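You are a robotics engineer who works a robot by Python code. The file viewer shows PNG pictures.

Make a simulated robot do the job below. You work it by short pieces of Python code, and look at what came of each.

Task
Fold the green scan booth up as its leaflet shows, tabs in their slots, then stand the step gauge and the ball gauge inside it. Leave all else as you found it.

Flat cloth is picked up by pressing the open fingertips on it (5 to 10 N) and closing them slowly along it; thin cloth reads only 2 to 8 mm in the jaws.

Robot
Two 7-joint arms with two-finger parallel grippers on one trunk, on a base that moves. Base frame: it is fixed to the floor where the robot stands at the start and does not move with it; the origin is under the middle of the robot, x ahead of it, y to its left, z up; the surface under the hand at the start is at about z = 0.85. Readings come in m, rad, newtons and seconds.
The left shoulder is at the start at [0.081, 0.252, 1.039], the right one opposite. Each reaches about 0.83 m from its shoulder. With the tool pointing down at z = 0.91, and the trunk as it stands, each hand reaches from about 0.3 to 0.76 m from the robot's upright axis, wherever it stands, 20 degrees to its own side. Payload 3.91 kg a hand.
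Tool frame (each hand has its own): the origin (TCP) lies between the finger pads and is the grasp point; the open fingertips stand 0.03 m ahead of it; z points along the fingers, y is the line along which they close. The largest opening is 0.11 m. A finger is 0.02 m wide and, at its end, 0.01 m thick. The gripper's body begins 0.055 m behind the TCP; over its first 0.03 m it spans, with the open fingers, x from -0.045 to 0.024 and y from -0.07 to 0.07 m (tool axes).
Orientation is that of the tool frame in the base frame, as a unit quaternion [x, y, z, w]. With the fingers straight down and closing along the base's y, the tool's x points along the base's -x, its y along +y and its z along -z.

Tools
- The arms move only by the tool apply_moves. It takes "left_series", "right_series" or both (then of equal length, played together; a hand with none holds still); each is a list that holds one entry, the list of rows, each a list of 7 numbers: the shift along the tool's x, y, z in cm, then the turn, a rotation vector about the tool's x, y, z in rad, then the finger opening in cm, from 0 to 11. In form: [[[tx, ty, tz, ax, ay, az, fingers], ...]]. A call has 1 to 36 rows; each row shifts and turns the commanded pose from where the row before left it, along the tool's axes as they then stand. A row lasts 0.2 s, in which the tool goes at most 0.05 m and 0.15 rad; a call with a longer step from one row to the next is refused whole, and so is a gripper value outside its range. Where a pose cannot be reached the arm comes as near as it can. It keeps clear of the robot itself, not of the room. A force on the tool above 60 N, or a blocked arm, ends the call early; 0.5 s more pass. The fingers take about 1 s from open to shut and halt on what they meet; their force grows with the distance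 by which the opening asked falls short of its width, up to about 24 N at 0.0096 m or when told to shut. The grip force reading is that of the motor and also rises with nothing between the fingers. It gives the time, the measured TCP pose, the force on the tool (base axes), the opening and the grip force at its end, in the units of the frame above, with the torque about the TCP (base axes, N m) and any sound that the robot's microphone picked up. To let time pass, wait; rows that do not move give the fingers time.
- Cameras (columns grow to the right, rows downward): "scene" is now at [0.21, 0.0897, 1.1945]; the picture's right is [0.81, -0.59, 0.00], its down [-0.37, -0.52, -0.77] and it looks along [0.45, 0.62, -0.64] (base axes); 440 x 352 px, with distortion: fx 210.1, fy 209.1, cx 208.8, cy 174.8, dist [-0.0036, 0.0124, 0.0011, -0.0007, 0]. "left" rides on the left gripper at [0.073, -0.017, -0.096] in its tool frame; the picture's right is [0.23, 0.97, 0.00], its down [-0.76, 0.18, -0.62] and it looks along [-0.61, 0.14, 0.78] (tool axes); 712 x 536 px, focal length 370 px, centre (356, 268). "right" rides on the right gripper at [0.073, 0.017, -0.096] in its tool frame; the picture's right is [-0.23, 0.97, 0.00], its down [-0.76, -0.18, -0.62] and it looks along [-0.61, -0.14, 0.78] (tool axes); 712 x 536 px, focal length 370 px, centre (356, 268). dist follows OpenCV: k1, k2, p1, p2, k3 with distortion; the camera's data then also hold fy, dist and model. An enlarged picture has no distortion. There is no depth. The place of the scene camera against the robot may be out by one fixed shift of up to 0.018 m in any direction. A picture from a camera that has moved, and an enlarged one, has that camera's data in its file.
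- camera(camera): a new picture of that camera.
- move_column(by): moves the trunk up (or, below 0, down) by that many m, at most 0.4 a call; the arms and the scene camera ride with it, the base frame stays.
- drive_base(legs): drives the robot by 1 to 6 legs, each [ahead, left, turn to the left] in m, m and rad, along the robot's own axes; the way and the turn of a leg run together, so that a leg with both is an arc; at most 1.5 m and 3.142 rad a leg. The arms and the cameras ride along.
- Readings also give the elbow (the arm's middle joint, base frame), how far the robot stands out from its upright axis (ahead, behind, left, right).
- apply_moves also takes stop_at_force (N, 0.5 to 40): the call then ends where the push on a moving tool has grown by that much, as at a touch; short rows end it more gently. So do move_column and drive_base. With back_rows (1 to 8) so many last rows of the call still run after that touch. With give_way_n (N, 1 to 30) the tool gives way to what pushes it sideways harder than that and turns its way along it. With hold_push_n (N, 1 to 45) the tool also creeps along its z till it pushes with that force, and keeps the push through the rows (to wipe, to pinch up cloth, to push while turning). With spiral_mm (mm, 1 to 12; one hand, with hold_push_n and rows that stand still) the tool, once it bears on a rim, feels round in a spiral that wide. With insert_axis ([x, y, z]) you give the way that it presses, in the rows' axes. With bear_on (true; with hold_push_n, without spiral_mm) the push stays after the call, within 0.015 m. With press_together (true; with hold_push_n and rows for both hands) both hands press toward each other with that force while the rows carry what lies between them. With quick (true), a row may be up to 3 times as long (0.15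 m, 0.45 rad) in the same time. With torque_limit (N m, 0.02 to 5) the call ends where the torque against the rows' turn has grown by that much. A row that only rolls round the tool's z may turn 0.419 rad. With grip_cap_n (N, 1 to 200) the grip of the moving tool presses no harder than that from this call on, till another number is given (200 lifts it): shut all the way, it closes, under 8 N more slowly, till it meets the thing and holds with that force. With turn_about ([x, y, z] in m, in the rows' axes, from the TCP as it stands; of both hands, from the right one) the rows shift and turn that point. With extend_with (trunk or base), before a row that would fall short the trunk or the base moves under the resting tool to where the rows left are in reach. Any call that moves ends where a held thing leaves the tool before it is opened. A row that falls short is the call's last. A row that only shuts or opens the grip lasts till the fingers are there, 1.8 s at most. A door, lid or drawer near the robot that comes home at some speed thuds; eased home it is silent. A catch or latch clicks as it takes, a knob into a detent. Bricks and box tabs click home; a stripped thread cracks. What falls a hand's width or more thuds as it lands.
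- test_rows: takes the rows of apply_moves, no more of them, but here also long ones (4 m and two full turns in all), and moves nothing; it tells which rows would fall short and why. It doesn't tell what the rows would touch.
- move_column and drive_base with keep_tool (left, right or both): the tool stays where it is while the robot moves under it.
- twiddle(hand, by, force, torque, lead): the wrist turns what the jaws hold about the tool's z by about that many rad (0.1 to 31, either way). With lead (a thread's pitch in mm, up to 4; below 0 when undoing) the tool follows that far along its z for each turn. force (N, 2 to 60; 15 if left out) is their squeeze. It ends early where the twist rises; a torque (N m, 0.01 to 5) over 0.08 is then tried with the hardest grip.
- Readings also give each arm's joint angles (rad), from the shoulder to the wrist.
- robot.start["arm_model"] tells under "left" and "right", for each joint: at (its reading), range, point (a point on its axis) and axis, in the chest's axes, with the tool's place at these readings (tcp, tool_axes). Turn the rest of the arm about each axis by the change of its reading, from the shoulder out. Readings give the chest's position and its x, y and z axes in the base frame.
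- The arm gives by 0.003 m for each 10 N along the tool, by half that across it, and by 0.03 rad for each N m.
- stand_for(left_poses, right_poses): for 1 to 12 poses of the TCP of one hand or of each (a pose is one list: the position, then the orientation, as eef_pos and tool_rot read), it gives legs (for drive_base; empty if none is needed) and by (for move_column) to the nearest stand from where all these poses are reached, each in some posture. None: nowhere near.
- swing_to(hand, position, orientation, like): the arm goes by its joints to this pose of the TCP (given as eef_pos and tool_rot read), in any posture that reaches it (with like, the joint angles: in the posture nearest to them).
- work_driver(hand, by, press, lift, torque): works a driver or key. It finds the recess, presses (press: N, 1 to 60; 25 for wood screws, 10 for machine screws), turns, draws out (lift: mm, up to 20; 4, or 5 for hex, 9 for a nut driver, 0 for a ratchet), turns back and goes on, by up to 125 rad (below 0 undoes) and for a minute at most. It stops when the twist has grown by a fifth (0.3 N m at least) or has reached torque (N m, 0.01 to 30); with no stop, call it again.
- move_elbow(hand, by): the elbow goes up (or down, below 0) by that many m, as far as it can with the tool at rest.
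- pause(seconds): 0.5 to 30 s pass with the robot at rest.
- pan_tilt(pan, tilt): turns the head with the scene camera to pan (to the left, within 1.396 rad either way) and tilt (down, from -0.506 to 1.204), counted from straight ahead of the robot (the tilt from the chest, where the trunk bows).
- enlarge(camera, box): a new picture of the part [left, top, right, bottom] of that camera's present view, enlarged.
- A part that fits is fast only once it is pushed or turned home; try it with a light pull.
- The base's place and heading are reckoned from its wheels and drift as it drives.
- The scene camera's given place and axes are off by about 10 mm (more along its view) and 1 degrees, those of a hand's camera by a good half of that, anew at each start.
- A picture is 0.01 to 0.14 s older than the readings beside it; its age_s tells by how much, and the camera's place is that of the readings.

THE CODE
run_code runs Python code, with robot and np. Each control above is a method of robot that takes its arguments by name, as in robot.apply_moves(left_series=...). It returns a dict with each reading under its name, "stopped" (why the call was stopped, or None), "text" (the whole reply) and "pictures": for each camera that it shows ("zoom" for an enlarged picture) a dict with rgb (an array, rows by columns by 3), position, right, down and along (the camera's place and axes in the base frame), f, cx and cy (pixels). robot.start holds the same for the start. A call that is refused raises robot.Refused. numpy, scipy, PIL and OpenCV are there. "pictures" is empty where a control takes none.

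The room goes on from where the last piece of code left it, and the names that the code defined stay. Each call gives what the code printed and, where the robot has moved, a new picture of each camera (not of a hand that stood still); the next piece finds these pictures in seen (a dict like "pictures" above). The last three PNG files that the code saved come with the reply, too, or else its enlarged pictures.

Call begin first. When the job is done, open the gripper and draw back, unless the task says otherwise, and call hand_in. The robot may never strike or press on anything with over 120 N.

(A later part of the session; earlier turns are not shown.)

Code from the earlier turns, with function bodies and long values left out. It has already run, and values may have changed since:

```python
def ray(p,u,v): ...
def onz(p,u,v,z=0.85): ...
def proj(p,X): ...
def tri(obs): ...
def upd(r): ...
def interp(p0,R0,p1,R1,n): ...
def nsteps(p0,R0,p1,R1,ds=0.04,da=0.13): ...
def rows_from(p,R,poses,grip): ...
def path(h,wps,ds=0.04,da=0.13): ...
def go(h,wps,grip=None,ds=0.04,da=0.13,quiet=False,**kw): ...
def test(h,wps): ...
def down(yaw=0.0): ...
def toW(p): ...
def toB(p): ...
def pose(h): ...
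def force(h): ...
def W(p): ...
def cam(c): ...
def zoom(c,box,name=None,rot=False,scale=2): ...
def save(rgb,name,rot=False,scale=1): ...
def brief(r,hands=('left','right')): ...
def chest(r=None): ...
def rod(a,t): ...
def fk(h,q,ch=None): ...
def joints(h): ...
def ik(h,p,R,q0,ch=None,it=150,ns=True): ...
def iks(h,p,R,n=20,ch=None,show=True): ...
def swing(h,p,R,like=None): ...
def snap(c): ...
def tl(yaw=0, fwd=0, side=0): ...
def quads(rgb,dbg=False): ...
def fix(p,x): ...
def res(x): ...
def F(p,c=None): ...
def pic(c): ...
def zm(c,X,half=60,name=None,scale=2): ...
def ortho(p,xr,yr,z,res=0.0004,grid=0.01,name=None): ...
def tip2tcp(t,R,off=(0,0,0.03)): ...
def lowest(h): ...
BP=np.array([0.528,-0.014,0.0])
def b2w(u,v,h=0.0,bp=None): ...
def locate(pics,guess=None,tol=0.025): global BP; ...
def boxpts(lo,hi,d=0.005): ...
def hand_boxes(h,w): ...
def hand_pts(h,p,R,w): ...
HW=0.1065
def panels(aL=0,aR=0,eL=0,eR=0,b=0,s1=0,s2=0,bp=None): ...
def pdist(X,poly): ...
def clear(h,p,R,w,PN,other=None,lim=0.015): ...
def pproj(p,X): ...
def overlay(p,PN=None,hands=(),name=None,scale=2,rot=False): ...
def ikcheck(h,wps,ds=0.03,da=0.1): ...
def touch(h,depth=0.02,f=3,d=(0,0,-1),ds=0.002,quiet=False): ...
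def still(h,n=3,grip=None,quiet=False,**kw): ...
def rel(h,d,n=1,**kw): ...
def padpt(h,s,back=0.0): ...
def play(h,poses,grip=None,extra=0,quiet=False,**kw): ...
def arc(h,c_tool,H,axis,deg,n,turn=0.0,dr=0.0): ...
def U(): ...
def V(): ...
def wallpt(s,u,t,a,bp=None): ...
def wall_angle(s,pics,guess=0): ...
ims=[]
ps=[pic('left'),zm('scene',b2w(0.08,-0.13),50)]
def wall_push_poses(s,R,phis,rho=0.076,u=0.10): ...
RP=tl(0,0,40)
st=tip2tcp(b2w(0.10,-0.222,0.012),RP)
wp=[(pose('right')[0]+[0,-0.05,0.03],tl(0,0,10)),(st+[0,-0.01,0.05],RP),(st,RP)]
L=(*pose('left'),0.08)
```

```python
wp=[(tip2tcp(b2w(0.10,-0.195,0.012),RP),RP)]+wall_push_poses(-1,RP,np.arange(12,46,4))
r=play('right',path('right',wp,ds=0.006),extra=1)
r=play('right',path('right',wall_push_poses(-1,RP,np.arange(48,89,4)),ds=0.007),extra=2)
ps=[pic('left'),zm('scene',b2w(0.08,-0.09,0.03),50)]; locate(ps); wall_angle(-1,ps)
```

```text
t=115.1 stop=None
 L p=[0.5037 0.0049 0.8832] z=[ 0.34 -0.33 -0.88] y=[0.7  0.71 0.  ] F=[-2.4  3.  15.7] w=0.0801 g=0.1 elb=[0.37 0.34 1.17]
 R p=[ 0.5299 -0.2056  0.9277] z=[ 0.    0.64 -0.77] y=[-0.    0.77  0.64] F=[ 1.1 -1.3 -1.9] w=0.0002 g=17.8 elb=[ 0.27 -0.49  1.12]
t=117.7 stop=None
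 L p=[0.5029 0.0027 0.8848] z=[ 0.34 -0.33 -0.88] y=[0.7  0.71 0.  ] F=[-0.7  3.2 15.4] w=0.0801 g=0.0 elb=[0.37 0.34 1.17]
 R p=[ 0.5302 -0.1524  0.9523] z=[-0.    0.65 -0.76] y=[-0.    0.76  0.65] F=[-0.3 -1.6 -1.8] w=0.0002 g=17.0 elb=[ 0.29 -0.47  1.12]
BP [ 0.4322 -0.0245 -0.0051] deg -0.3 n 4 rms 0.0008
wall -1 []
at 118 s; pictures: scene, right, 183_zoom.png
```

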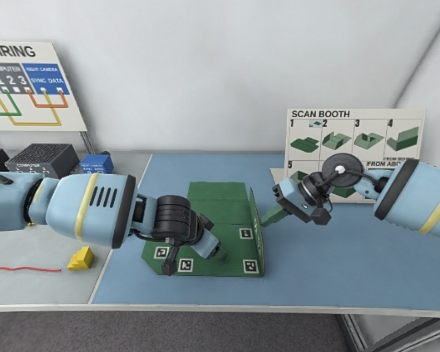

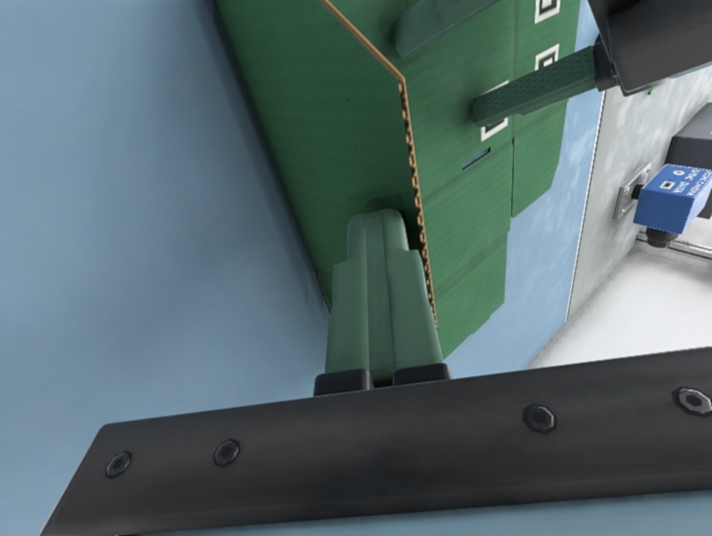

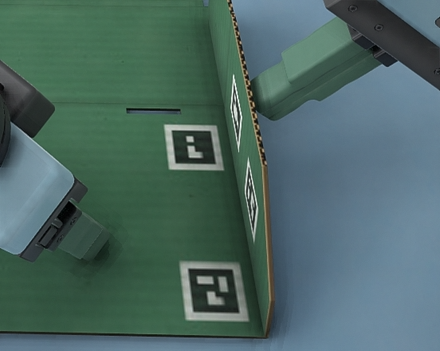

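```python
r=play('right',path('right',wall_push_poses(-1,RP,np.arange(92,113,4)),ds=0.007),extra=3)
z1=zm('scene',b2w(0.08,-0.09,0.03),50); overlay(z1,panels(aR=115),(),'a.png',2)
r=play('right',path('right',wall_push_poses(-1,RP,np.arange(108,67,-5)),ds=0.007),extra=3)
z2=zm('scene',b2w(0.08,-0.09,0.03),50); locate([z2,pic('left')]); overlay(z2,panels(aR=90),(),'b.png',2)
wall_angle(-1,[pic('left'),z2])
```

```text
t=119.6 stop=None
 L p=[0.5029 0.0027 0.8848] z=[ 0.34 -0.33 -0.88] y=[0.7  0.71 0.  ] F=[-1.8  3.8 15.4] w=0.0801 g=0.0 elb=[0.36 0.34 1.17]
 R p=[ 0.5314 -0.1226  0.9445] z=[ 0.01  0.65 -0.76] y=[0.01 0.76 0.65] F=[ 1.1 -0.2  1.6] w=0.0002 g=17.0 elb=[ 0.31 -0.45  1.12]
t=122.1 stop=None
 L p=[0.5029 0.0027 0.8848] z=[ 0.34 -0.33 -0.88] y=[0.7  0.71 0.  ] F=[-0.5  2.3 15.2] w=0.0801 g=0.0 elb=[0.37 0.34 1.17]
 R p=[ 0.5319 -0.1787  0.9443] z=[ 0.    0.64 -0.77] y=[-0.    0.77  0.64] F=[ 0.1 -0.1 -0.2] w=0.0002 g=16.5 elb=[ 0.28 -0.48  1.12]
BP [ 0.4323 -0.0245 -0.0064] deg -0.4 n 5 rms 0.0008
wall -1 [('scene', np.float64(78.5), np.float64(1.8)), ('scene', np.float64(78.0), np.float64(1.4))]
at 122 s; pictures: scene, right, a.png, b.png
```

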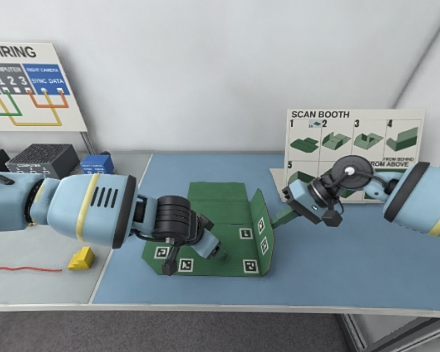

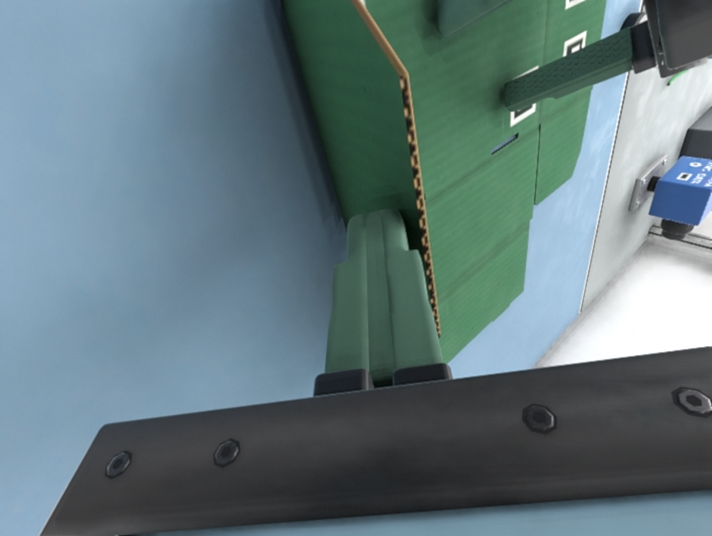

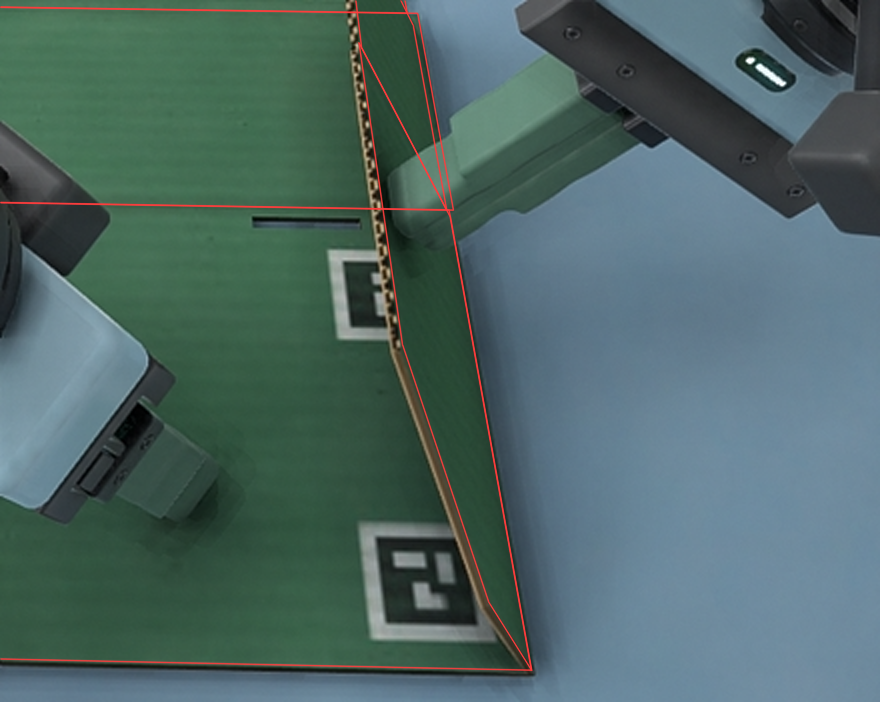

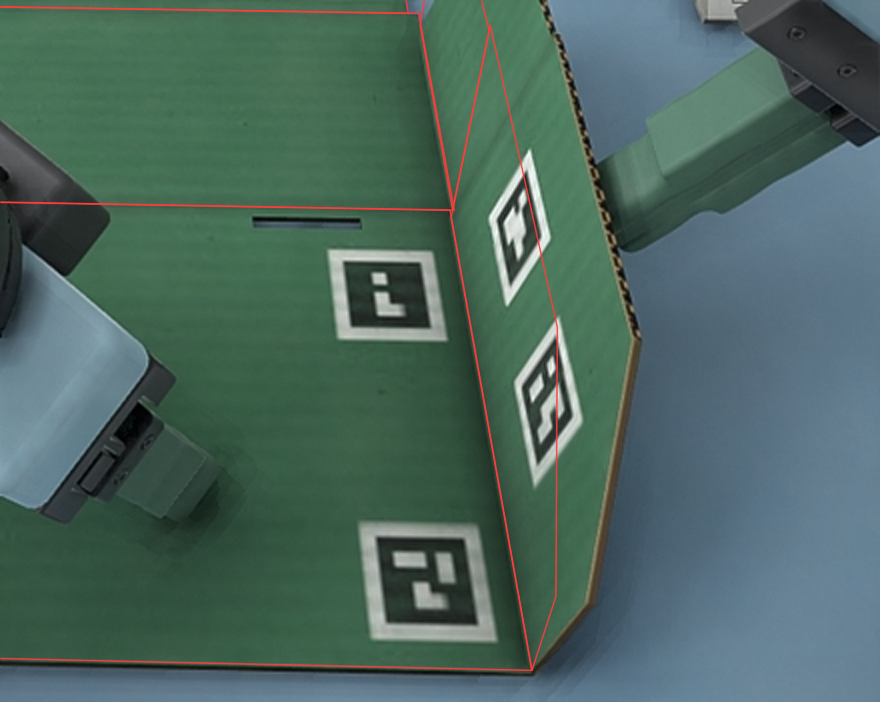

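```python
print(clear('left',*pose('left'),0.08,panels(aR=131),None,0.04))
r=play('right',path('right',wall_push_poses(-1,RP,np.linspace(73,126,12)),ds=0.008),extra=3)
z1=zm('scene',b2w(0.08,-0.09,0.03),50); overlay(z1,panels(aR=130),(),'a.png',2)
r=play('right',path('right',wall_push_poses(-1,RP,np.arange(122,67,-6)),ds=0.009),extra=3)
z2=zm('scene',b2w(0.08,-0.09,0.03),50); locate([z2,pic('left')]); overlay(z2,panels(aR=90),(),'b.png',2)
wall_angle(-1,[pic('left'),z2])
```

```text
{'f+:base': 2, 'f+:back': 38, 'f+:table': 4, 'f-:base': 2, 'f-:wR': 39, 'f-:table': 4, 'body:wR': 38}
t=125.2 stop=None
 L p=[0.503  0.0026 0.8848] z=[ 0.34 -0.33 -0.88] y=[0.7  0.71 0.  ] F=[-1.8  3.  14.8] w=0.0801 g=0.0 elb=[0.37 0.34 1.17]
 R p=[ 0.5308 -0.1062  0.9371] z=[-0.    0.65 -0.76] y=[0.   0.76 0.65] F=[ 0.7 -2.   0.7] w=0.0002 g=16.7 elb=[ 0.31 -0.44  1.11]
t=127.9 stop=None
 L p=[0.503  0.0026 0.8848] z=[ 0.34 -0.33 -0.88] y=[0.7  0.71 0.  ] F=[-2.2  2.3 15. ] w=0.0801 g=0.1 elb=[0.37 0.34 1.17]
 R p=[ 0.5317 -0.1796  0.9448] z=[-0.    0.64 -0.77] y=[-0.    0.77  0.64] F=[-0.7 -0.  -0.2] w=0.0002 g=16.8 elb=[ 0.28 -0.48  1.12]
BP [ 0.4323 -0.0245 -0.0064] deg -0.4 n 5 rms 0.0007
wall -1 [('scene', np.float64(89.0), np.float64(1.7)), ('scene', np.float64(89.0), np.float64(1.4))]
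at 128 s; pictures: scene, a.png, b.png
```

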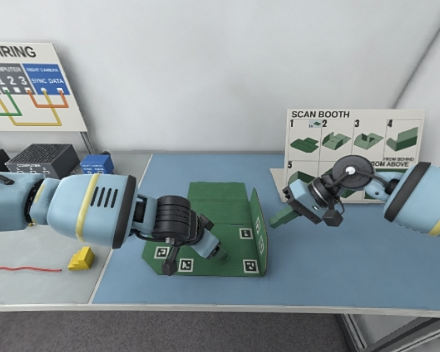

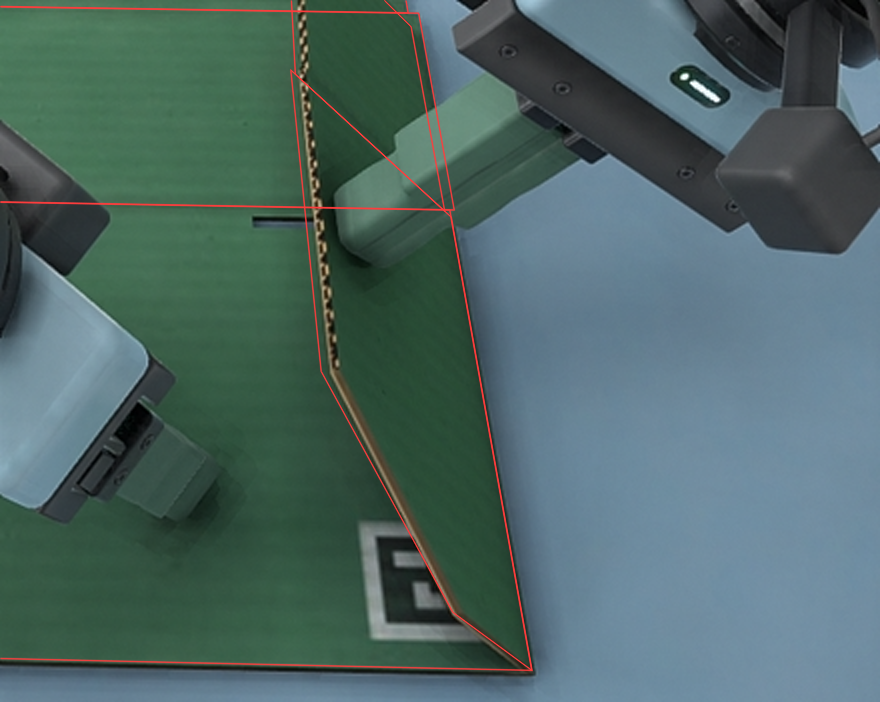

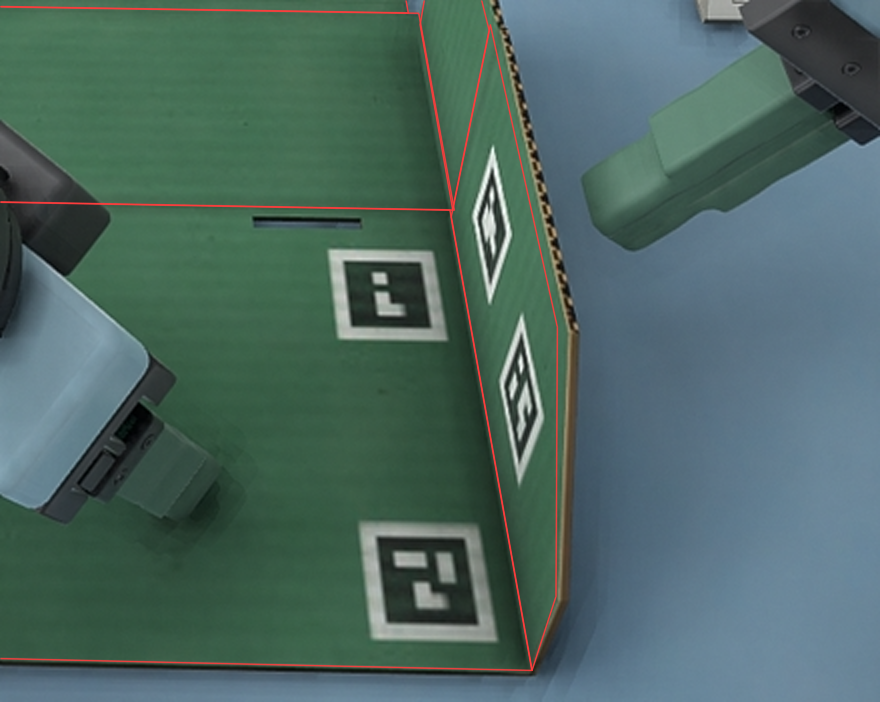

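```python
p,R=pose('right')
r=go('right',[(p+[0,-0.04,0.04],None),([0.47,-0.30,1.06],tl(10,10,10))],quiet=True)
p,R=pose('left')
r=go('left',[(p+[-0.035,-0.07,0],None)],ds=0.004,hold_push_n=9)
p,R=pose('left')
r=go('left',[(p-R.apply([0,0,0.02])+[0,0,0.01],None),(p+[-0.02,0.05,0.12],None),([0.44,0.17,1.06],tl(-10,10))],quiet=True)
z2=zm('scene',[0.5,-0.08,0.85],70); locate([z2,pic('left')],BP+[-0.03,-0.065,0]); wall_angle(-1,[z2])
zg=zm('scene',[0.5,0.29,0.86],50,'a.png',2)
zl=pic('left'); save(zl['rgb'],'b.png',scale=1.5)
```

```text
t=134.2 stop=None
 L p=[ 0.4671 -0.0626  0.8836] z=[ 0.34 -0.33 -0.88] y=[0.7  0.71 0.  ] F=[1.1 2.1 7.6] w=0.0797 g=0.1 elb=[0.38 0.29 1.16]
 R p=[ 0.4711 -0.3008  1.0588] z=[ 0.14  0.2  -0.97] y=[-0.17  0.97  0.18] F=[ 0.3 -1.2  0.3] w=0.0002 g=16.8 elb=[ 0.21 -0.54  1.19]
BP [ 0.4018 -0.0857  0.0066] deg 0.4 n 5 rms 0.0008
wall -1 [('scene', np.float64(88.5), np.float64(1.3)), ('scene', np.float64(88.0), np.float64(1.0))]
at 137 s; pictures: scene, right, left, a.png, b.png
```

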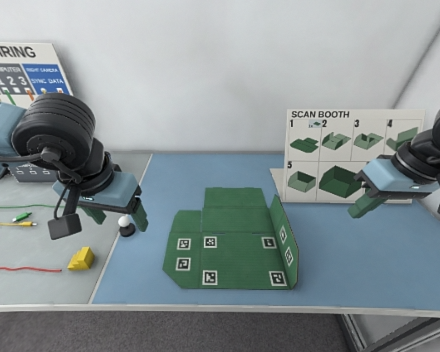

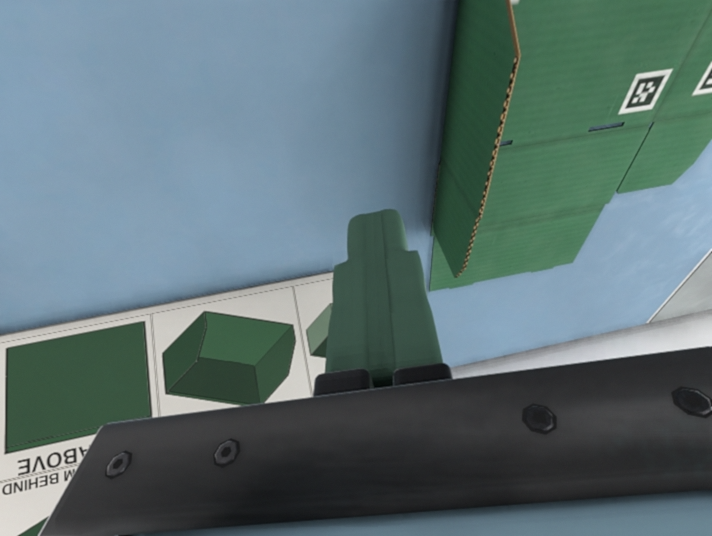

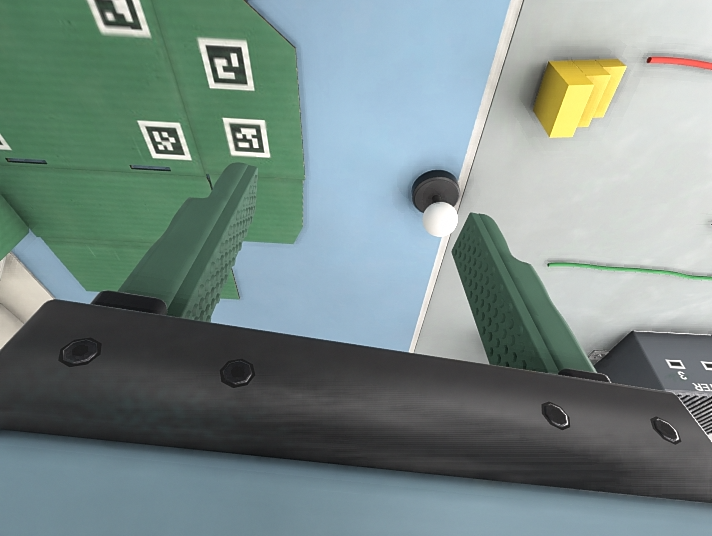

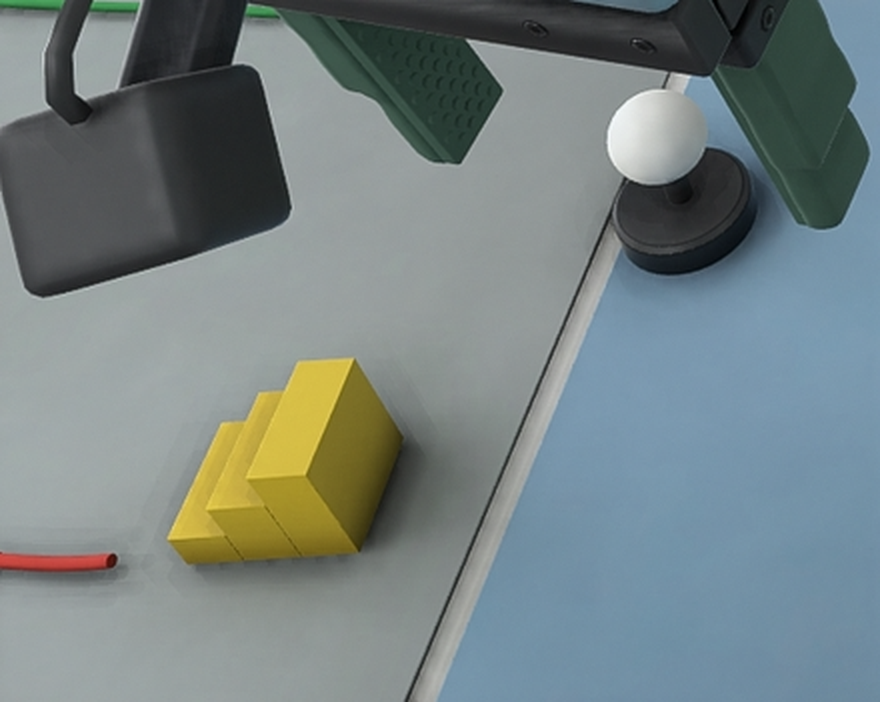

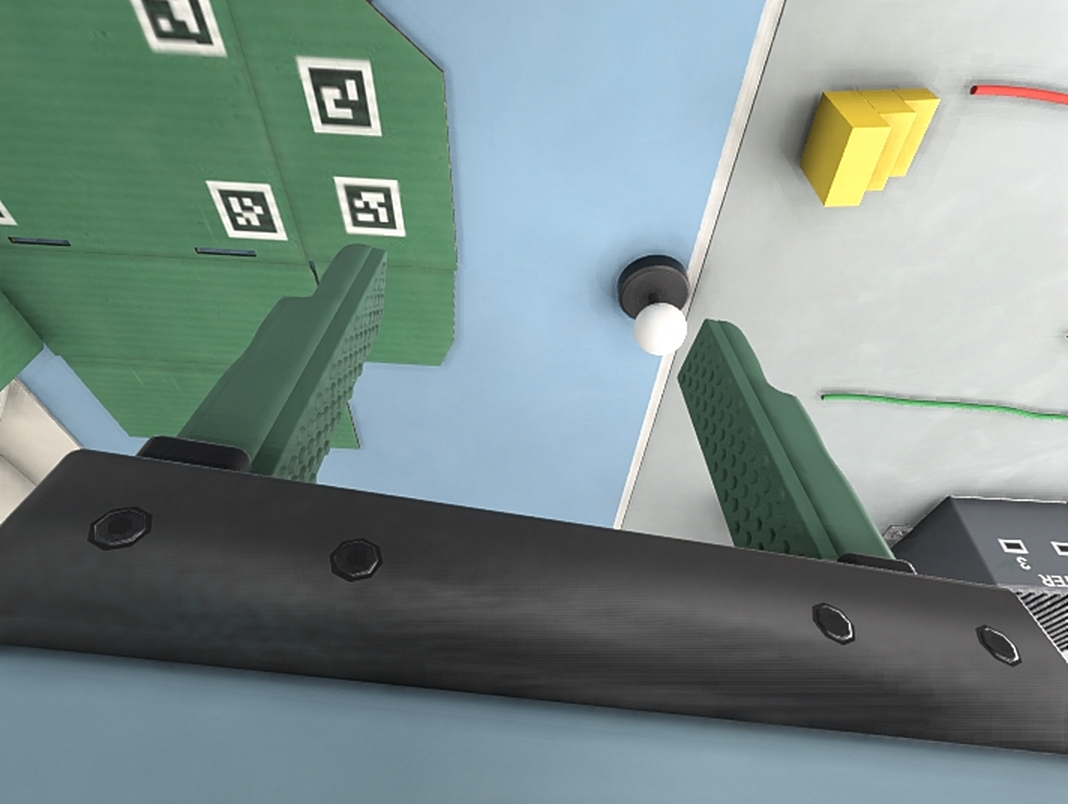

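```python
def T2(a,b): 
    X,e=tri([(zg,a[0]/2,a[1]/2),(zl,b[0]/1.5,b[1]/1.5)]); return X.round(4),e
print('ball',T2((657,136),(660,328)))
for n,a,b in [('top near right',(307,476),(853,126)),('top near left',(247,478),(891,127)),('top far right',(354,358),(824,206)),('top far left',(299,361),(860,205)),('low near left',(168,540),(939,98)),('bottom near right',(360,551),(824,92))]: print(n,T2(a,b))
OB={'ball':(np.array([0.535,0.216,0.85]),np.array([0.58,0.262,0.91])),'step':(np.array([0.425,0.283,0.85]),np.array([0.47,0.335,0.89])),'leaflet':(np.array([0.68,-0.70,0.85]),np.array([0.87,-0.245,1.12]))}
def obst(h,p,R,w):
    X=np.vstack(list(hand_pts(h,p,R,w).values()))
    return {k:round(np.linalg.norm(np.maximum(0,np.maximum(lo-X,X-hi)),axis=1).min()*1000) for k,(lo,hi) in OB.items()}
RL=tl(0,0,-7); pL=tip2tcp(b2w(0.085,0.205,0),RL,(0,0.03,0.03))
RPL=tl(0,0,-35); stL=tip2tcp(b2w(0.085,0.212,0.012),RPL)
print(obst('left',pL,RL,0.06),obst('left',stL,RPL,0))
for yaw,fwd,u,v,w in [(45,28,0.085,-0.02,0.08),(30,28,0.075,-0.01,0.07),(45,20,0.085,-0.015,0.07),(55,18,0.085,-0.01,0.08)]:
    RH=tl(yaw,fwd); pH=tip2tcp(b2w(u,v,0.005),RH)
    print(yaw,fwd,clear('right',pH,RH,w,panels(aR=88,aL=130),(*wall_push_poses(1,RPL,[126],u=0.085)[0],0),0.04))
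    ikcheck('right',[(pH,RH)])
```

```text
ball (array([0.5634, 0.2388, 0.887 ]), [array([0.1, 2.6]), array([0. , 1.9])])
top near right (array([0.4367, 0.2852, 0.9056]), [array([-1.7,  0.5]), array([-1.5,  0.5])])
top near left (array([0.4355, 0.2998, 0.9066]), [array([-1. ,  0.2]), array([-0.9,  0.2])])
top far right (array([0.4697, 0.2874, 0.908 ]), [array([-1.7,  1. ]), array([-1.4,  0.8])])
top far left (array([0.4654, 0.299 , 0.9132]), [array([-2.3,  0.8]), array([-2. ,  0.6])])
low near left (array([0.4326, 0.3298, 0.8796]), [array([ 0.2, -0. ]), array([ 0.2, -0. ])])
bottom near right (array([0.4401, 0.2891, 0.8598]), [array([-1.9,  0.8]), array([-1.5,  0.7])])
{'ball': 49, 'step': 118, 'leaflet': 312} {'ball': 5, 'step': 41, 'leaflet': 391}
45 28 {'f+:base': 0, 'f+:table': 3, 'f-:base': 0, 'f-:wR': 15, 'f-:back': 33, 'f-:table': 3, 'body:wL': 35, 'body:wR': 0, 'cam:wR': 18, 'hands': 54}
right ik err 0.0000 margin 0.45 [ 1.78  0.97 -1.55  2.06 -1.83  1.16 -2.52] end [ 1.69  0.75 -1.72  1.99 -2.15  0.94 -2.53] elbow [ 0.3  -0.46  1.12]
30 28 {'f+:base': 0, 'f+:wL': 26, 'f+:table': 3, 'f-:base': 0, 'f-:wR': 31, 'f-:table': 3, 'body:wL': 27, 'body:wR': 1, 'hands': 38}
right ik err 0.0000 margin 0.40 [ 1.76  0.88 -1.61  2.11 -2.01  1.17 -2.24] end [ 1.66  0.69 -1.71  2.06 -2.32  1.11 -2.12] elbow [ 0.31 -0.44  1.11]
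45 20 {'f+:base': 2, 'f+:wL': 34, 'f+:table': 4, 'f-:base': 2, 'f-:wR': 31, 'f-:back': 36, 'f-:table': 4, 'body:wL': 27, 'body:wR': 3, 'cam:wR': 27, 'hands': 37}
right ik err 0.0000 margin 0.43 [ 1.74  0.67 -1.73  1.91 -2.    1.06 -2.57] end [ 1.74  0.67 -1.73  1.91 -2.    1.06 -2.57] elbow [ 0.32 -0.43  1.13]
55 18 {'f+:base': 2, 'f+:wL': 34, 'f+:table': 4, 'f-:base': 2, 'f-:wR': 38, 'f-:back': 28, 'f-:table': 4, 'body:wL': 29, 'body:wR': 14, 'cam:wR': 15, 'hands': 40}
right ik err 0.0000 margin 0.19 [ 1.76  0.64 -1.74  1.86 -1.88  1.05 -2.81] end [ 1.76  0.64 -1.74  1.86 -1.88  1.05 -2.81] elbow [ 0.33 -0.43  1.14]
at 137 s; pictures: none, as the robot has not moved
```

```python
def hand_boxes(h,w):
    s=1 if h=='right' else -1; w=w/2
    return {'f+':[((-0.01,w,0.0),(0.01,w+0.010,0.03)),((-0.01,w,-0.07),(0.01,w+0.016,0.0))],
       'f-':[((-0.01,-w-0.010,0.0),(0.01,-w,0.03)),((-0.01,-w-0.016,-0.07),(0.01,-w,0.0))],
       'body':[((-0.025,-0.058,-0.10),(0.025,0.058,-0.055)),((-0.045,-0.02,-0.10),(0.0,0.02,-0.06)),((-0.042,-0.042,-0.15),(0.042,0.042,-0.10))],
       'cam':[((0.06,s*0.02-0.02,-0.125),(0.10,s*0.02+0.02,-0.083))]}
best=[]
for yaw in (20,35,50):
  for fwd in (15,22,30):
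    for v in (-0.025,-0.015,-0.005):
      RH=tl(yaw,fwd); pH=tip2tcp(b2w(0.08,v,0.005),RH)
      c=clear('right',pH,RH,0.07,{k:x for k,x in panels(aR=88,aL=131).items() if k[0] in 'we'},(*wall_push_poses(1,RPL,[127],u=0.085)[0],0),0.05)
      best.append((min(min(x for k,x in c.items() if 'table' not in k),c['hands']-20),yaw,fwd,v,c))
best.sort(key=lambda x:-x[0]); [print(b) for b in best[:4]]
_,yaw,fwd,v,_=best[0]; RH=tl(yaw,fwd); pH=tip2tcp(b2w(0.08,v,0.005),RH)
r=go('right',[(pH+[-0.01,-0.02,0.13],RH),(pH+[0,0,0.08],RH),(pH+[0,0,0.008],RH)],grip=7,ds=0.03)
r=touch('right')
r=still('right',4,hold_push_n=16,bear_on=True)
```

```text
(20, 50, 15, -0.005, {'f+:wL': 24, 'f+:table': 5, 'f-:wR': 45, 'f-:table': 5, 'body:wL': 27, 'body:wR': 29, 'cam:wR': 33, 'hands': 40})
(19, 35, 15, -0.015, {'f+:wL': 22, 'f+:table': 5, 'f-:wR': 33, 'f-:table': 5, 'body:wL': 26, 'body:wR': 19, 'hands': 40})
(19, 50, 15, -0.015, {'f+:wL': 33, 'f+:table': 5, 'f-:wR': 35, 'f-:table': 5, 'body:wL': 32, 'body:wR': 19, 'cam:wR': 29, 'hands': 49})
(19, 50, 22, -0.005, {'f+:wL': 30, 'f+:table': 3, 'f-:wR': 36, 'f-:table': 3, 'body:wL': 33, 'body:wR': 19, 'cam:wR': 26, 'hands': 51})
t=139.8 stop=None
 L p=[0.4417 0.1669 1.0573] z=[ 0.17 -0.03 -0.98] y=[0.18 0.98 0.  ] F=[-0.3 -0.5  0.2] w=0.0799 g=0.0 elb=[0.3  0.46 1.27]
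 R p=[ 0.475  -0.0955  0.8921] z=[ 0.17  0.2  -0.97] y=[-0.76  0.65 -0.  ] F=[-0.1 -0.5 -0.4] w=0.0701 g=0.1 elb=[ 0.33 -0.41  1.12]
t=141.7 stop=stopped in row 7 (right hand): the force on the tool changed by as much as was asked; the commanded pose now lies on the row's line, as far along as the tool got
 R p=[ 0.4748 -0.0954  0.8839] z=[ 0.17  0.19 -0.97] y=[-0.76  0.64 -0.  ] F=[ 0.3 -2.1  0.9] w=0.0702 g=0.1 elb=[ 0.33 -0.41  1.12]
  >> stopped in row 7 (right hand): the force on the tool changed by as much as was asked; the commanded pose now lies on the row's line, as far along as the tool got
 lowest [ 0.4406 -0.0692  0.8523]
t=142.7 stop=None
 R p=[ 0.4755 -0.0955  0.8842] z=[ 0.17  0.19 -0.97] y=[-0.76  0.64 -0.  ] F=[-3.  -3.6 16.3] w=0.0702 g=0.0 elb=[ 0.33 -0.41  1.12]
at 143 s; pictures: scene, right
```

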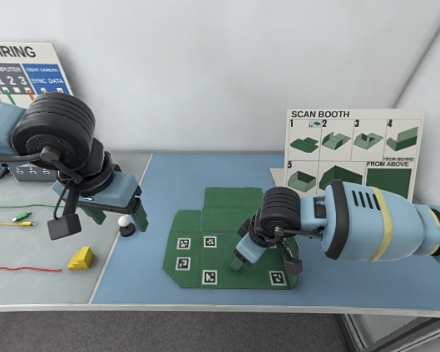

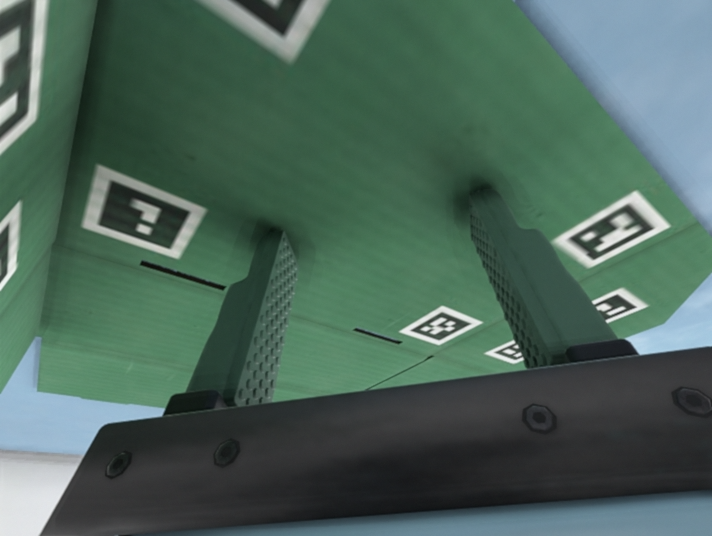

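```python
pL=tip2tcp(b2w(0.085,0.205,0),RL,(0,0.03,0.03))
r=go('left',[(pL+[0,0,0.08],RL),(pL+[0,0,0.015],RL),(pL+[0,0,0.005],RL)],grip=6,quiet=True)
locate([pic('left'),pic('right')])
r=touch('left',f=2,ds=0.001)
r=rel('left',[0,0.0,-0.0008],1,extra=2,quiet=True); print(padpt('left',1),force('left'),b2w(0.085,0.2))
def preload(h,d,target=8.5,step=0.0015,nmax=12):
    d=np.array(d,float)
    for k in range(nmax):
        r=rel(h,d*step,1,extra=2,quiet=True); f=-force(h)@d; print(k,pose(h)[0],force(h).round(1),r[h+'_grip_width'])
        if f>target-1 or r['stopped']: break
preload('left',-V())
z=zm('left',(425,235),60,'a.png',1)
```

```text
BP [ 0.4008 -0.0857  0.0056] deg 0.3 n 4 rms 0.0009
t=146.8 stop=stopped in row 9 (left hand): the force on the tool changed by as much as was asked; the commanded pose now lies on the row's line, as far along as the tool got
 L p=[0.4851 0.0929 0.8851] z=[-0.   -0.12 -0.99] y=[ 0.    0.99 -0.12] F=[-0.8  0.4  1.4] w=0.0599 g=0.3 elb=[0.35 0.38 1.17]
  >> stopped in row 9 (left hand): the force on the tool changed by as much as was asked; the commanded pose now lies on the row's line, as far along as the tool got
 lowest [0.4951 0.1269 0.8507]
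[0.4851 0.1191 0.8517] [-4.332  -0.2313  4.    ] [0.4847 0.1147 0.8517]
0 [0.4853 0.0927 0.885 ] [-2.8  0.9  4.6] 0.0604
1 [0.487  0.0928 0.885 ] [-2.9  1.7  4.2] 0.0606
2 [0.487  0.0923 0.885 ] [-0.5  4.1  3.4] 0.0608
3 [0.487  0.0892 0.8854] [0.7 4.2 4.6] 0.0608
4 [0.4868 0.0891 0.8844] [-0.6  4.8  3.8] 0.0608
5 [0.4869 0.0887 0.8843] [0.  5.  3.5] 0.0609
6 [0.4864 0.0871 0.8846] [0.5 8.4 3.9] 0.0616
at 153 s; pictures: scene, left, a.png
```

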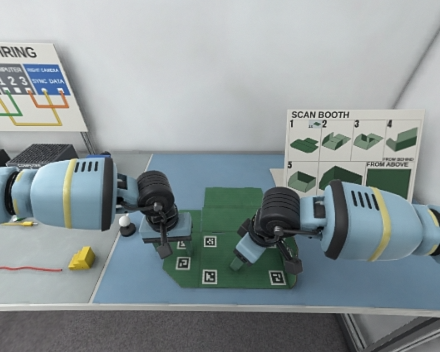

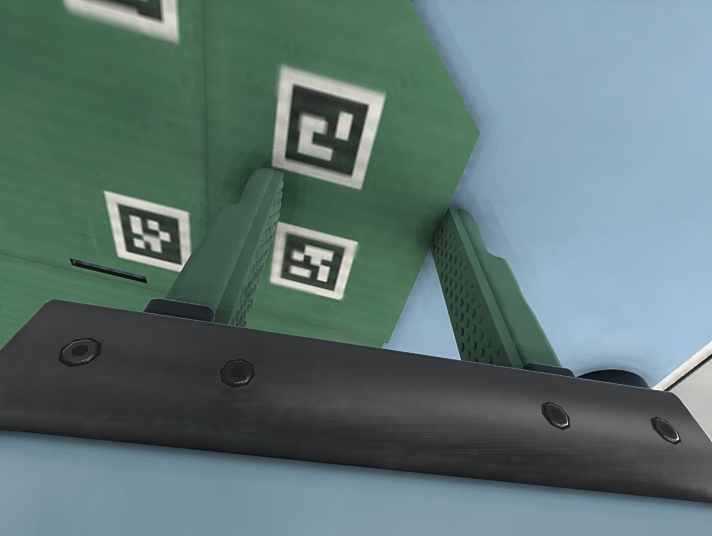

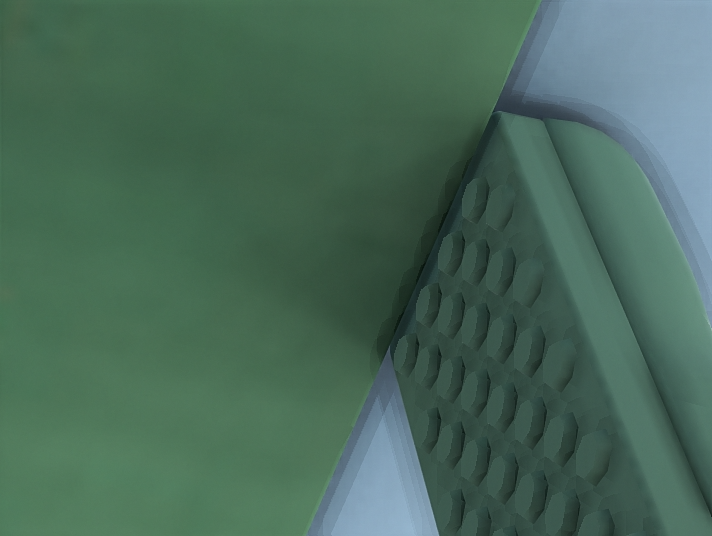

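```python
r=rel('left',[0,-0.0005,0.002],2,extra=1,quiet=True); print(padpt('left',1),force('left').round(1))
for dg,tn in [(5,5),(5,5),(5,5),(6,4),(7,2),(7,2),(7,2)]:
    r=play('left',arc('left',[0,0.031,0.029],b2w(0.085,HW,0),U(),dg,4,turn=tn,dr=-0.0001),extra=1,quiet=True); print(padpt('left',1),force('left').round(1),r['left_grip_width'],force('right').round(1),r['stopped'])
    if np.linalg.norm(force('left'))<2 or r['stopped']: break
brief(r)
ps=[pic('right'),zm('scene',b2w(0.08,0.12),50)]; locate(ps); wall_angle(1,ps+[pic('left')])
```

```text
[0.4864 0.1143 0.8514] [0.5 8.7 0.6]
[0.4864 0.1136 0.8591] [-0.3  8.2 -0.9] 0.0619 [-2.5 -5.  15.5] None
[0.4859 0.1077 0.8673] [ 0.6 -0.2 -0.2] 0.06 [-0.9 -3.3 15.5] None
t=156.3 stop=None
 L p=[0.4858 0.0762 0.8957] z=[ 0.    0.05 -1.  ] y=[-0.    1.    0.05] F=[ 0.6 -0.2 -0.2] w=0.06 g=0.0 elb=[0.37 0.33 1.18]
 R p=[ 0.4779 -0.0943  0.884 ] z=[ 0.17  0.2  -0.97] y=[-0.77  0.64 -0.  ] F=[-0.9 -3.3 15.5] w=0.0702 g=0.0 elb=[ 0.33 -0.42  1.12]
BP [ 0.4029 -0.0843  0.0013] deg 0.1 n 5 rms 0.0007
wall 1 [('scene', np.float64(0.0), np.float64(1.2)), ('left', np.float64(-0.5), np.float64(0.9)), ('left', np.float64(-3.0), np.float64(0.7))]
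at 156 s; pictures: scene, left, 237_zoom.png
```

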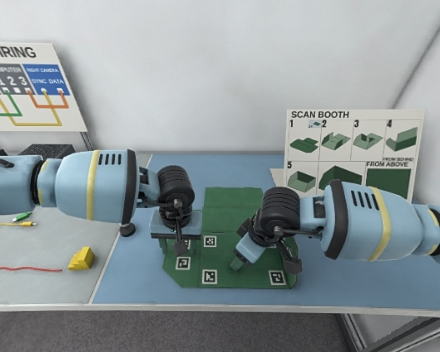

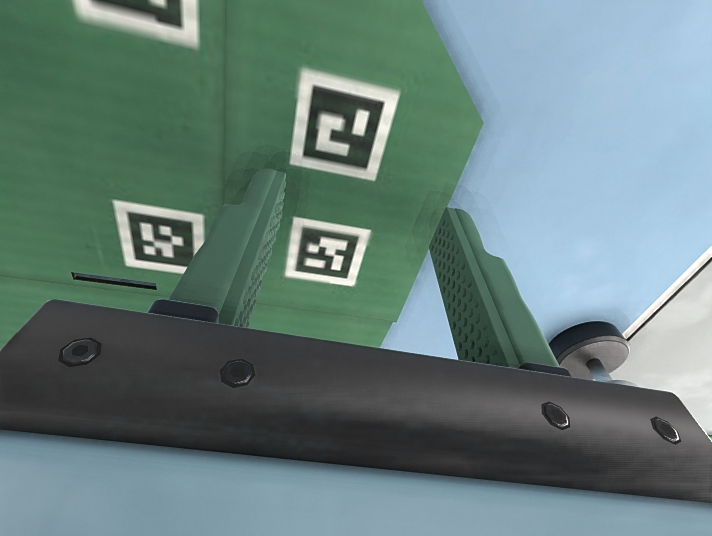

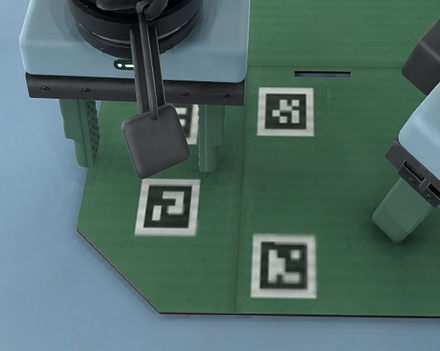

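```python
RL=tl(np.degrees(BP[2]),0,-2.5); pL=tip2tcp(b2w(0.085,0.2035,0),RL,(0,0.041,0.03))
r=go('left',[(pL+[0,0,0.018],RL),(pL+[0,0,0.004],RL)],grip=8.2,ds=0.01,quiet=True); still('left',2,quiet=True)
r=touch('left',f=2,ds=0.001)
r=rel('left',[0,0.0,-0.0004],1,extra=2,quiet=True); print(padpt('left',1),force('left'),b2w(0.085,0.2))
preload('left',-V(),target=8)
z=zm('left',(460,235),60,'a.png',1)
r=rel('left',[0,0,0.002],2,extra=1,quiet=True); print(padpt('left',1),force('left').round(1))
z=zm('left',(460,235),60,'b.png',1)
```

```text
t=159.9 stop=stopped in row 8 (left hand): the force on the tool changed by as much as was asked; the commanded pose now lies on the row's line, as far along as the tool got
 L p=[0.488  0.08   0.8823] z=[ 0.   -0.04 -1.  ] y=[-0.    1.   -0.04] F=[-0.6  0.2  1.1] w=0.0819 g=0.0 elb=[0.36 0.35 1.17]
  >> stopped in row 8 (left hand): the force on the tool changed by as much as was asked; the commanded pose now lies on the row's line, as far along as the tool got
 lowest [0.478  0.1277 0.8503]
[0.488  0.1197 0.8508] [-0.5953  0.9031  1.6   ] [0.4877 0.1158 0.8517]
0 [0.4867 0.0774 0.8818] [-0.2  1.1  1. ] 0.0823
1 [0.4876 0.0765 0.882 ] [-0.1  0.8  2.7] 0.0824
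2 [0.4867 0.0751 0.8829] [-0.7  2.1  1.1] 0.0824
3 [0.4867 0.0749 0.8829] [1.1 1.3 1.1] 0.083
4 [0.4882 0.0747 0.8816] [-1.3  6.3  1.2] 0.0835
5 [0.4882 0.0745 0.8815] [0.1 8.1 2.2] 0.0835
[0.4886 0.1143 0.852 ] [-0.1  7.7  0. ]
at 166 s; pictures: scene, left, a.png, b.png
```

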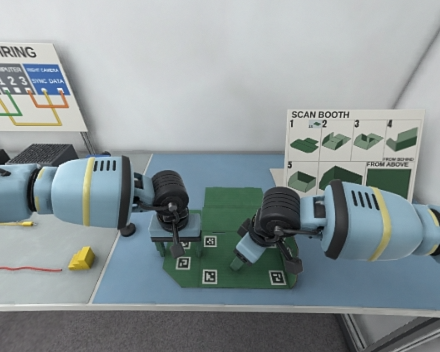

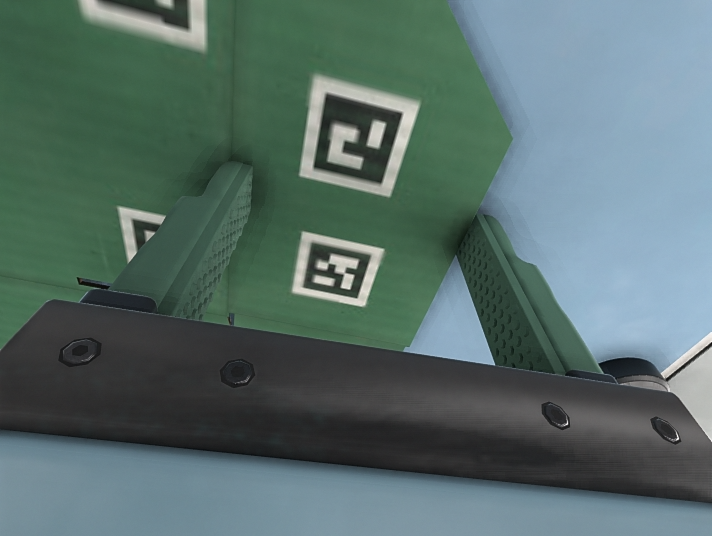

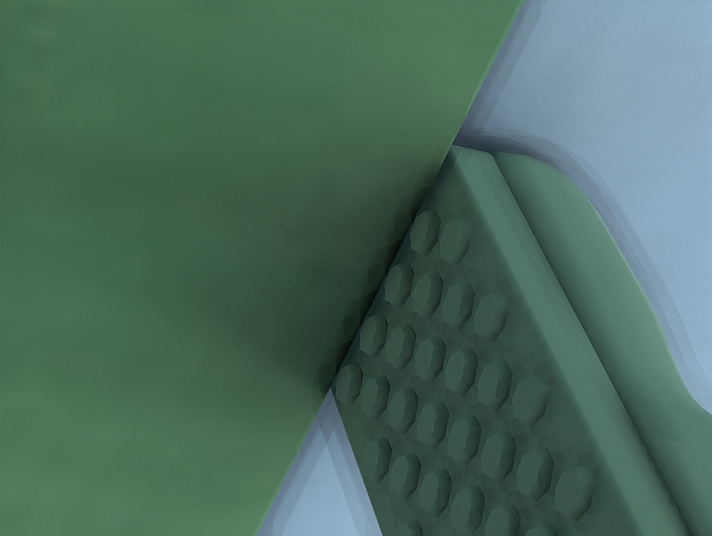

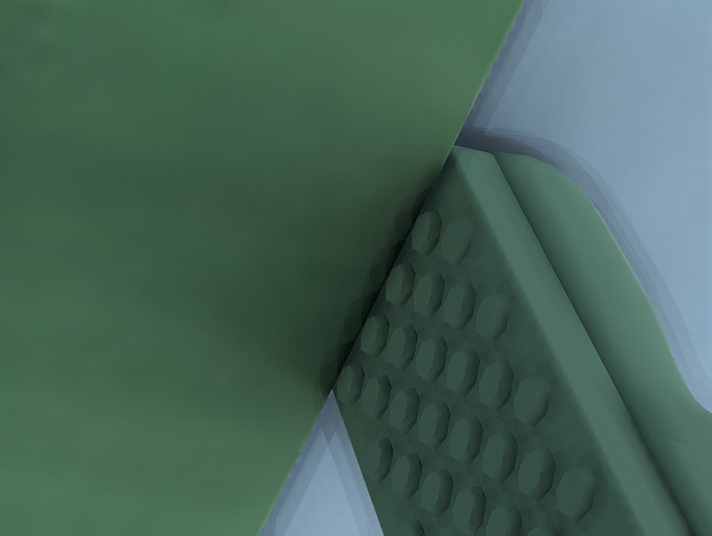

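```python
for dg,tn in [(8,7),(8,6),(7,4),(7,2),(7,2),(7,1)]:
    r=play('left',arc('left',[0,0.0418,0.029],b2w(0.085,HW,0),U(),dg,4,turn=tn,dr=0.0),extra=0,quiet=True); print(padpt('left',1),force('left').round(1),r['left_grip_width'],force('right').round(1),r['stopped'])
    if np.linalg.norm(force('left'))<2 or r['stopped']: break
brief(r)
ps=[pic('right'),zm('scene',b2w(0.08,0.12),50)]; locate(ps); wall_angle(1,ps+[pic('left')])
```

```text
[0.4884 0.1139 0.8653] [ 0.3  7.1 -0.6] 0.0837 [-1.1 -5.5 15.6] None
[0.488  0.1109 0.8764] [-1.   8.4  1.5] 0.0836 [-1.4 -4.3 16.4] None
[0.4869 0.1065 0.8872] [ 0.2  7.9 -0.4] 0.0836 [-1.1 -5.  15.5] None
[0.4882 0.097  0.8968] [ 0.4 -0.7  0.1] 0.0818 [-1.9 -2.4 15.9] None
t=170.5 stop=None
 L p=[0.4884 0.0493 0.914 ] z=[-0.    0.28 -0.96] y=[-0.    0.96  0.28] F=[ 0.4 -0.7  0.1] w=0.0818 g=0.2 elb=[0.38 0.27 1.19]
 R p=[ 0.4782 -0.0945  0.884 ] z=[ 0.17  0.2  -0.97] y=[-0.77  0.64 -0.  ] F=[-1.9 -2.4 15.9] w=0.0702 g=0.1 elb=[ 0.33 -0.42  1.12]
BP [ 0.4033 -0.0844  0.0026] deg 0.1 n 4 rms 0.0007
wall 1 [('scene', np.float64(5.5), np.float64(1.5)), ('scene', np.float64(5.5), np.float64(1.6)), ('left', np.float64(3.0), np.float64(0.7)), ('left', np.float64(1.5), np.float64(0.4))]
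at 170 s; pictures: scene, left, 262_zoom.png
```

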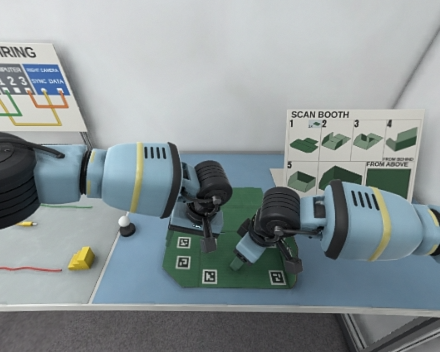

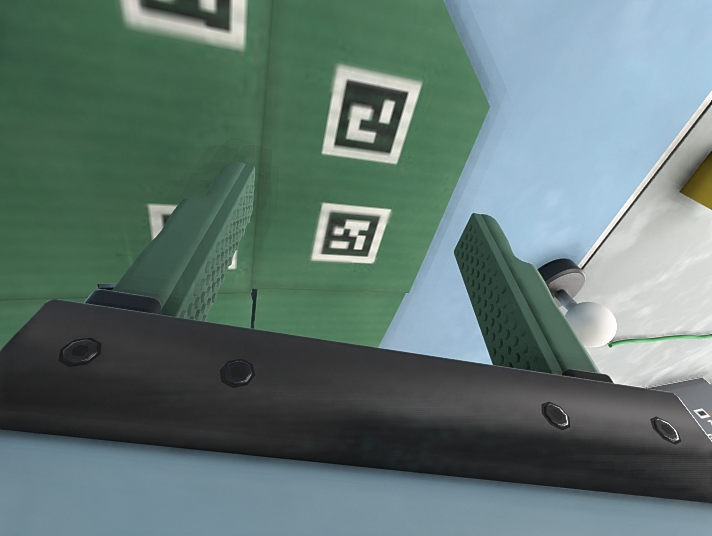

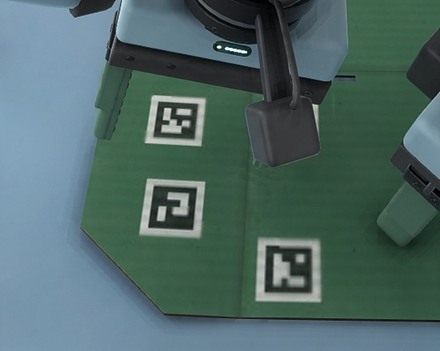

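```python
RL=tl(np.degrees(BP[2]),0,-14); pL=tip2tcp(b2w(0.085,0.207,0.0012),RL,(0,0.03,0.03))
r=go('left',[(pose('left')[0]+[0,0.03,0.01],tl(0,0,0)),(pL+[0,0,0.02],RL),(pL+[0,0,0.004],RL)],grip=6,ds=0.012,quiet=True); still('left',2,quiet=True)
r=touch('left',f=2,ds=0.001)
print(padpt('left',1),obst('left',*pose('left'),0.06))
preload('left',-V(),target=6,step=0.002)
z=zm('left',(430,235),60,'a.png',1)
```

```text
t=175.0 stop=stopped in row 8 (left hand): the force on the tool changed by as much as was asked; the commanded pose now lies on the row's line, as far along as the tool got
 L p=[0.4886 0.1002 0.8888] z=[ 0.   -0.24 -0.97] y=[-0.    0.97 -0.24] F=[0.7 0.7 0.4] w=0.0601 g=0.1 elb=[0.34 0.4  1.16]
  >> stopped in row 8 (left hand): the force on the tool changed by as much as was asked; the commanded pose now lies on the row's line, as far along as the tool got
 lowest [0.4787 0.1301 0.8507]
[0.4887 0.1224 0.8526] {'ball': 54, 'step': 120, 'leaflet': 345}
0 [0.4876 0.1005 0.889 ] [0.4 0.2 0.3] 0.0601
1 [0.4881 0.098  0.8895] [ 0.8  0.4 -0.5] 0.0601
2 [0.4878 0.0957 0.8881] [-0.2 -0.3  0.8] 0.0601
3 [0.4874 0.0945 0.8888] [0.5 0.1 0.9] 0.06
4 [0.487  0.0911 0.8891] [-0.4 -0.7  0.3] 0.0602
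5 [0.4874 0.0907 0.8886] [-1.   4.4 -0.1] 0.0612
6 [0.4875 0.0904 0.8885] [-1.5  6.7  1.1] 0.0611
at 180 s; pictures: scene, left, a.png
```

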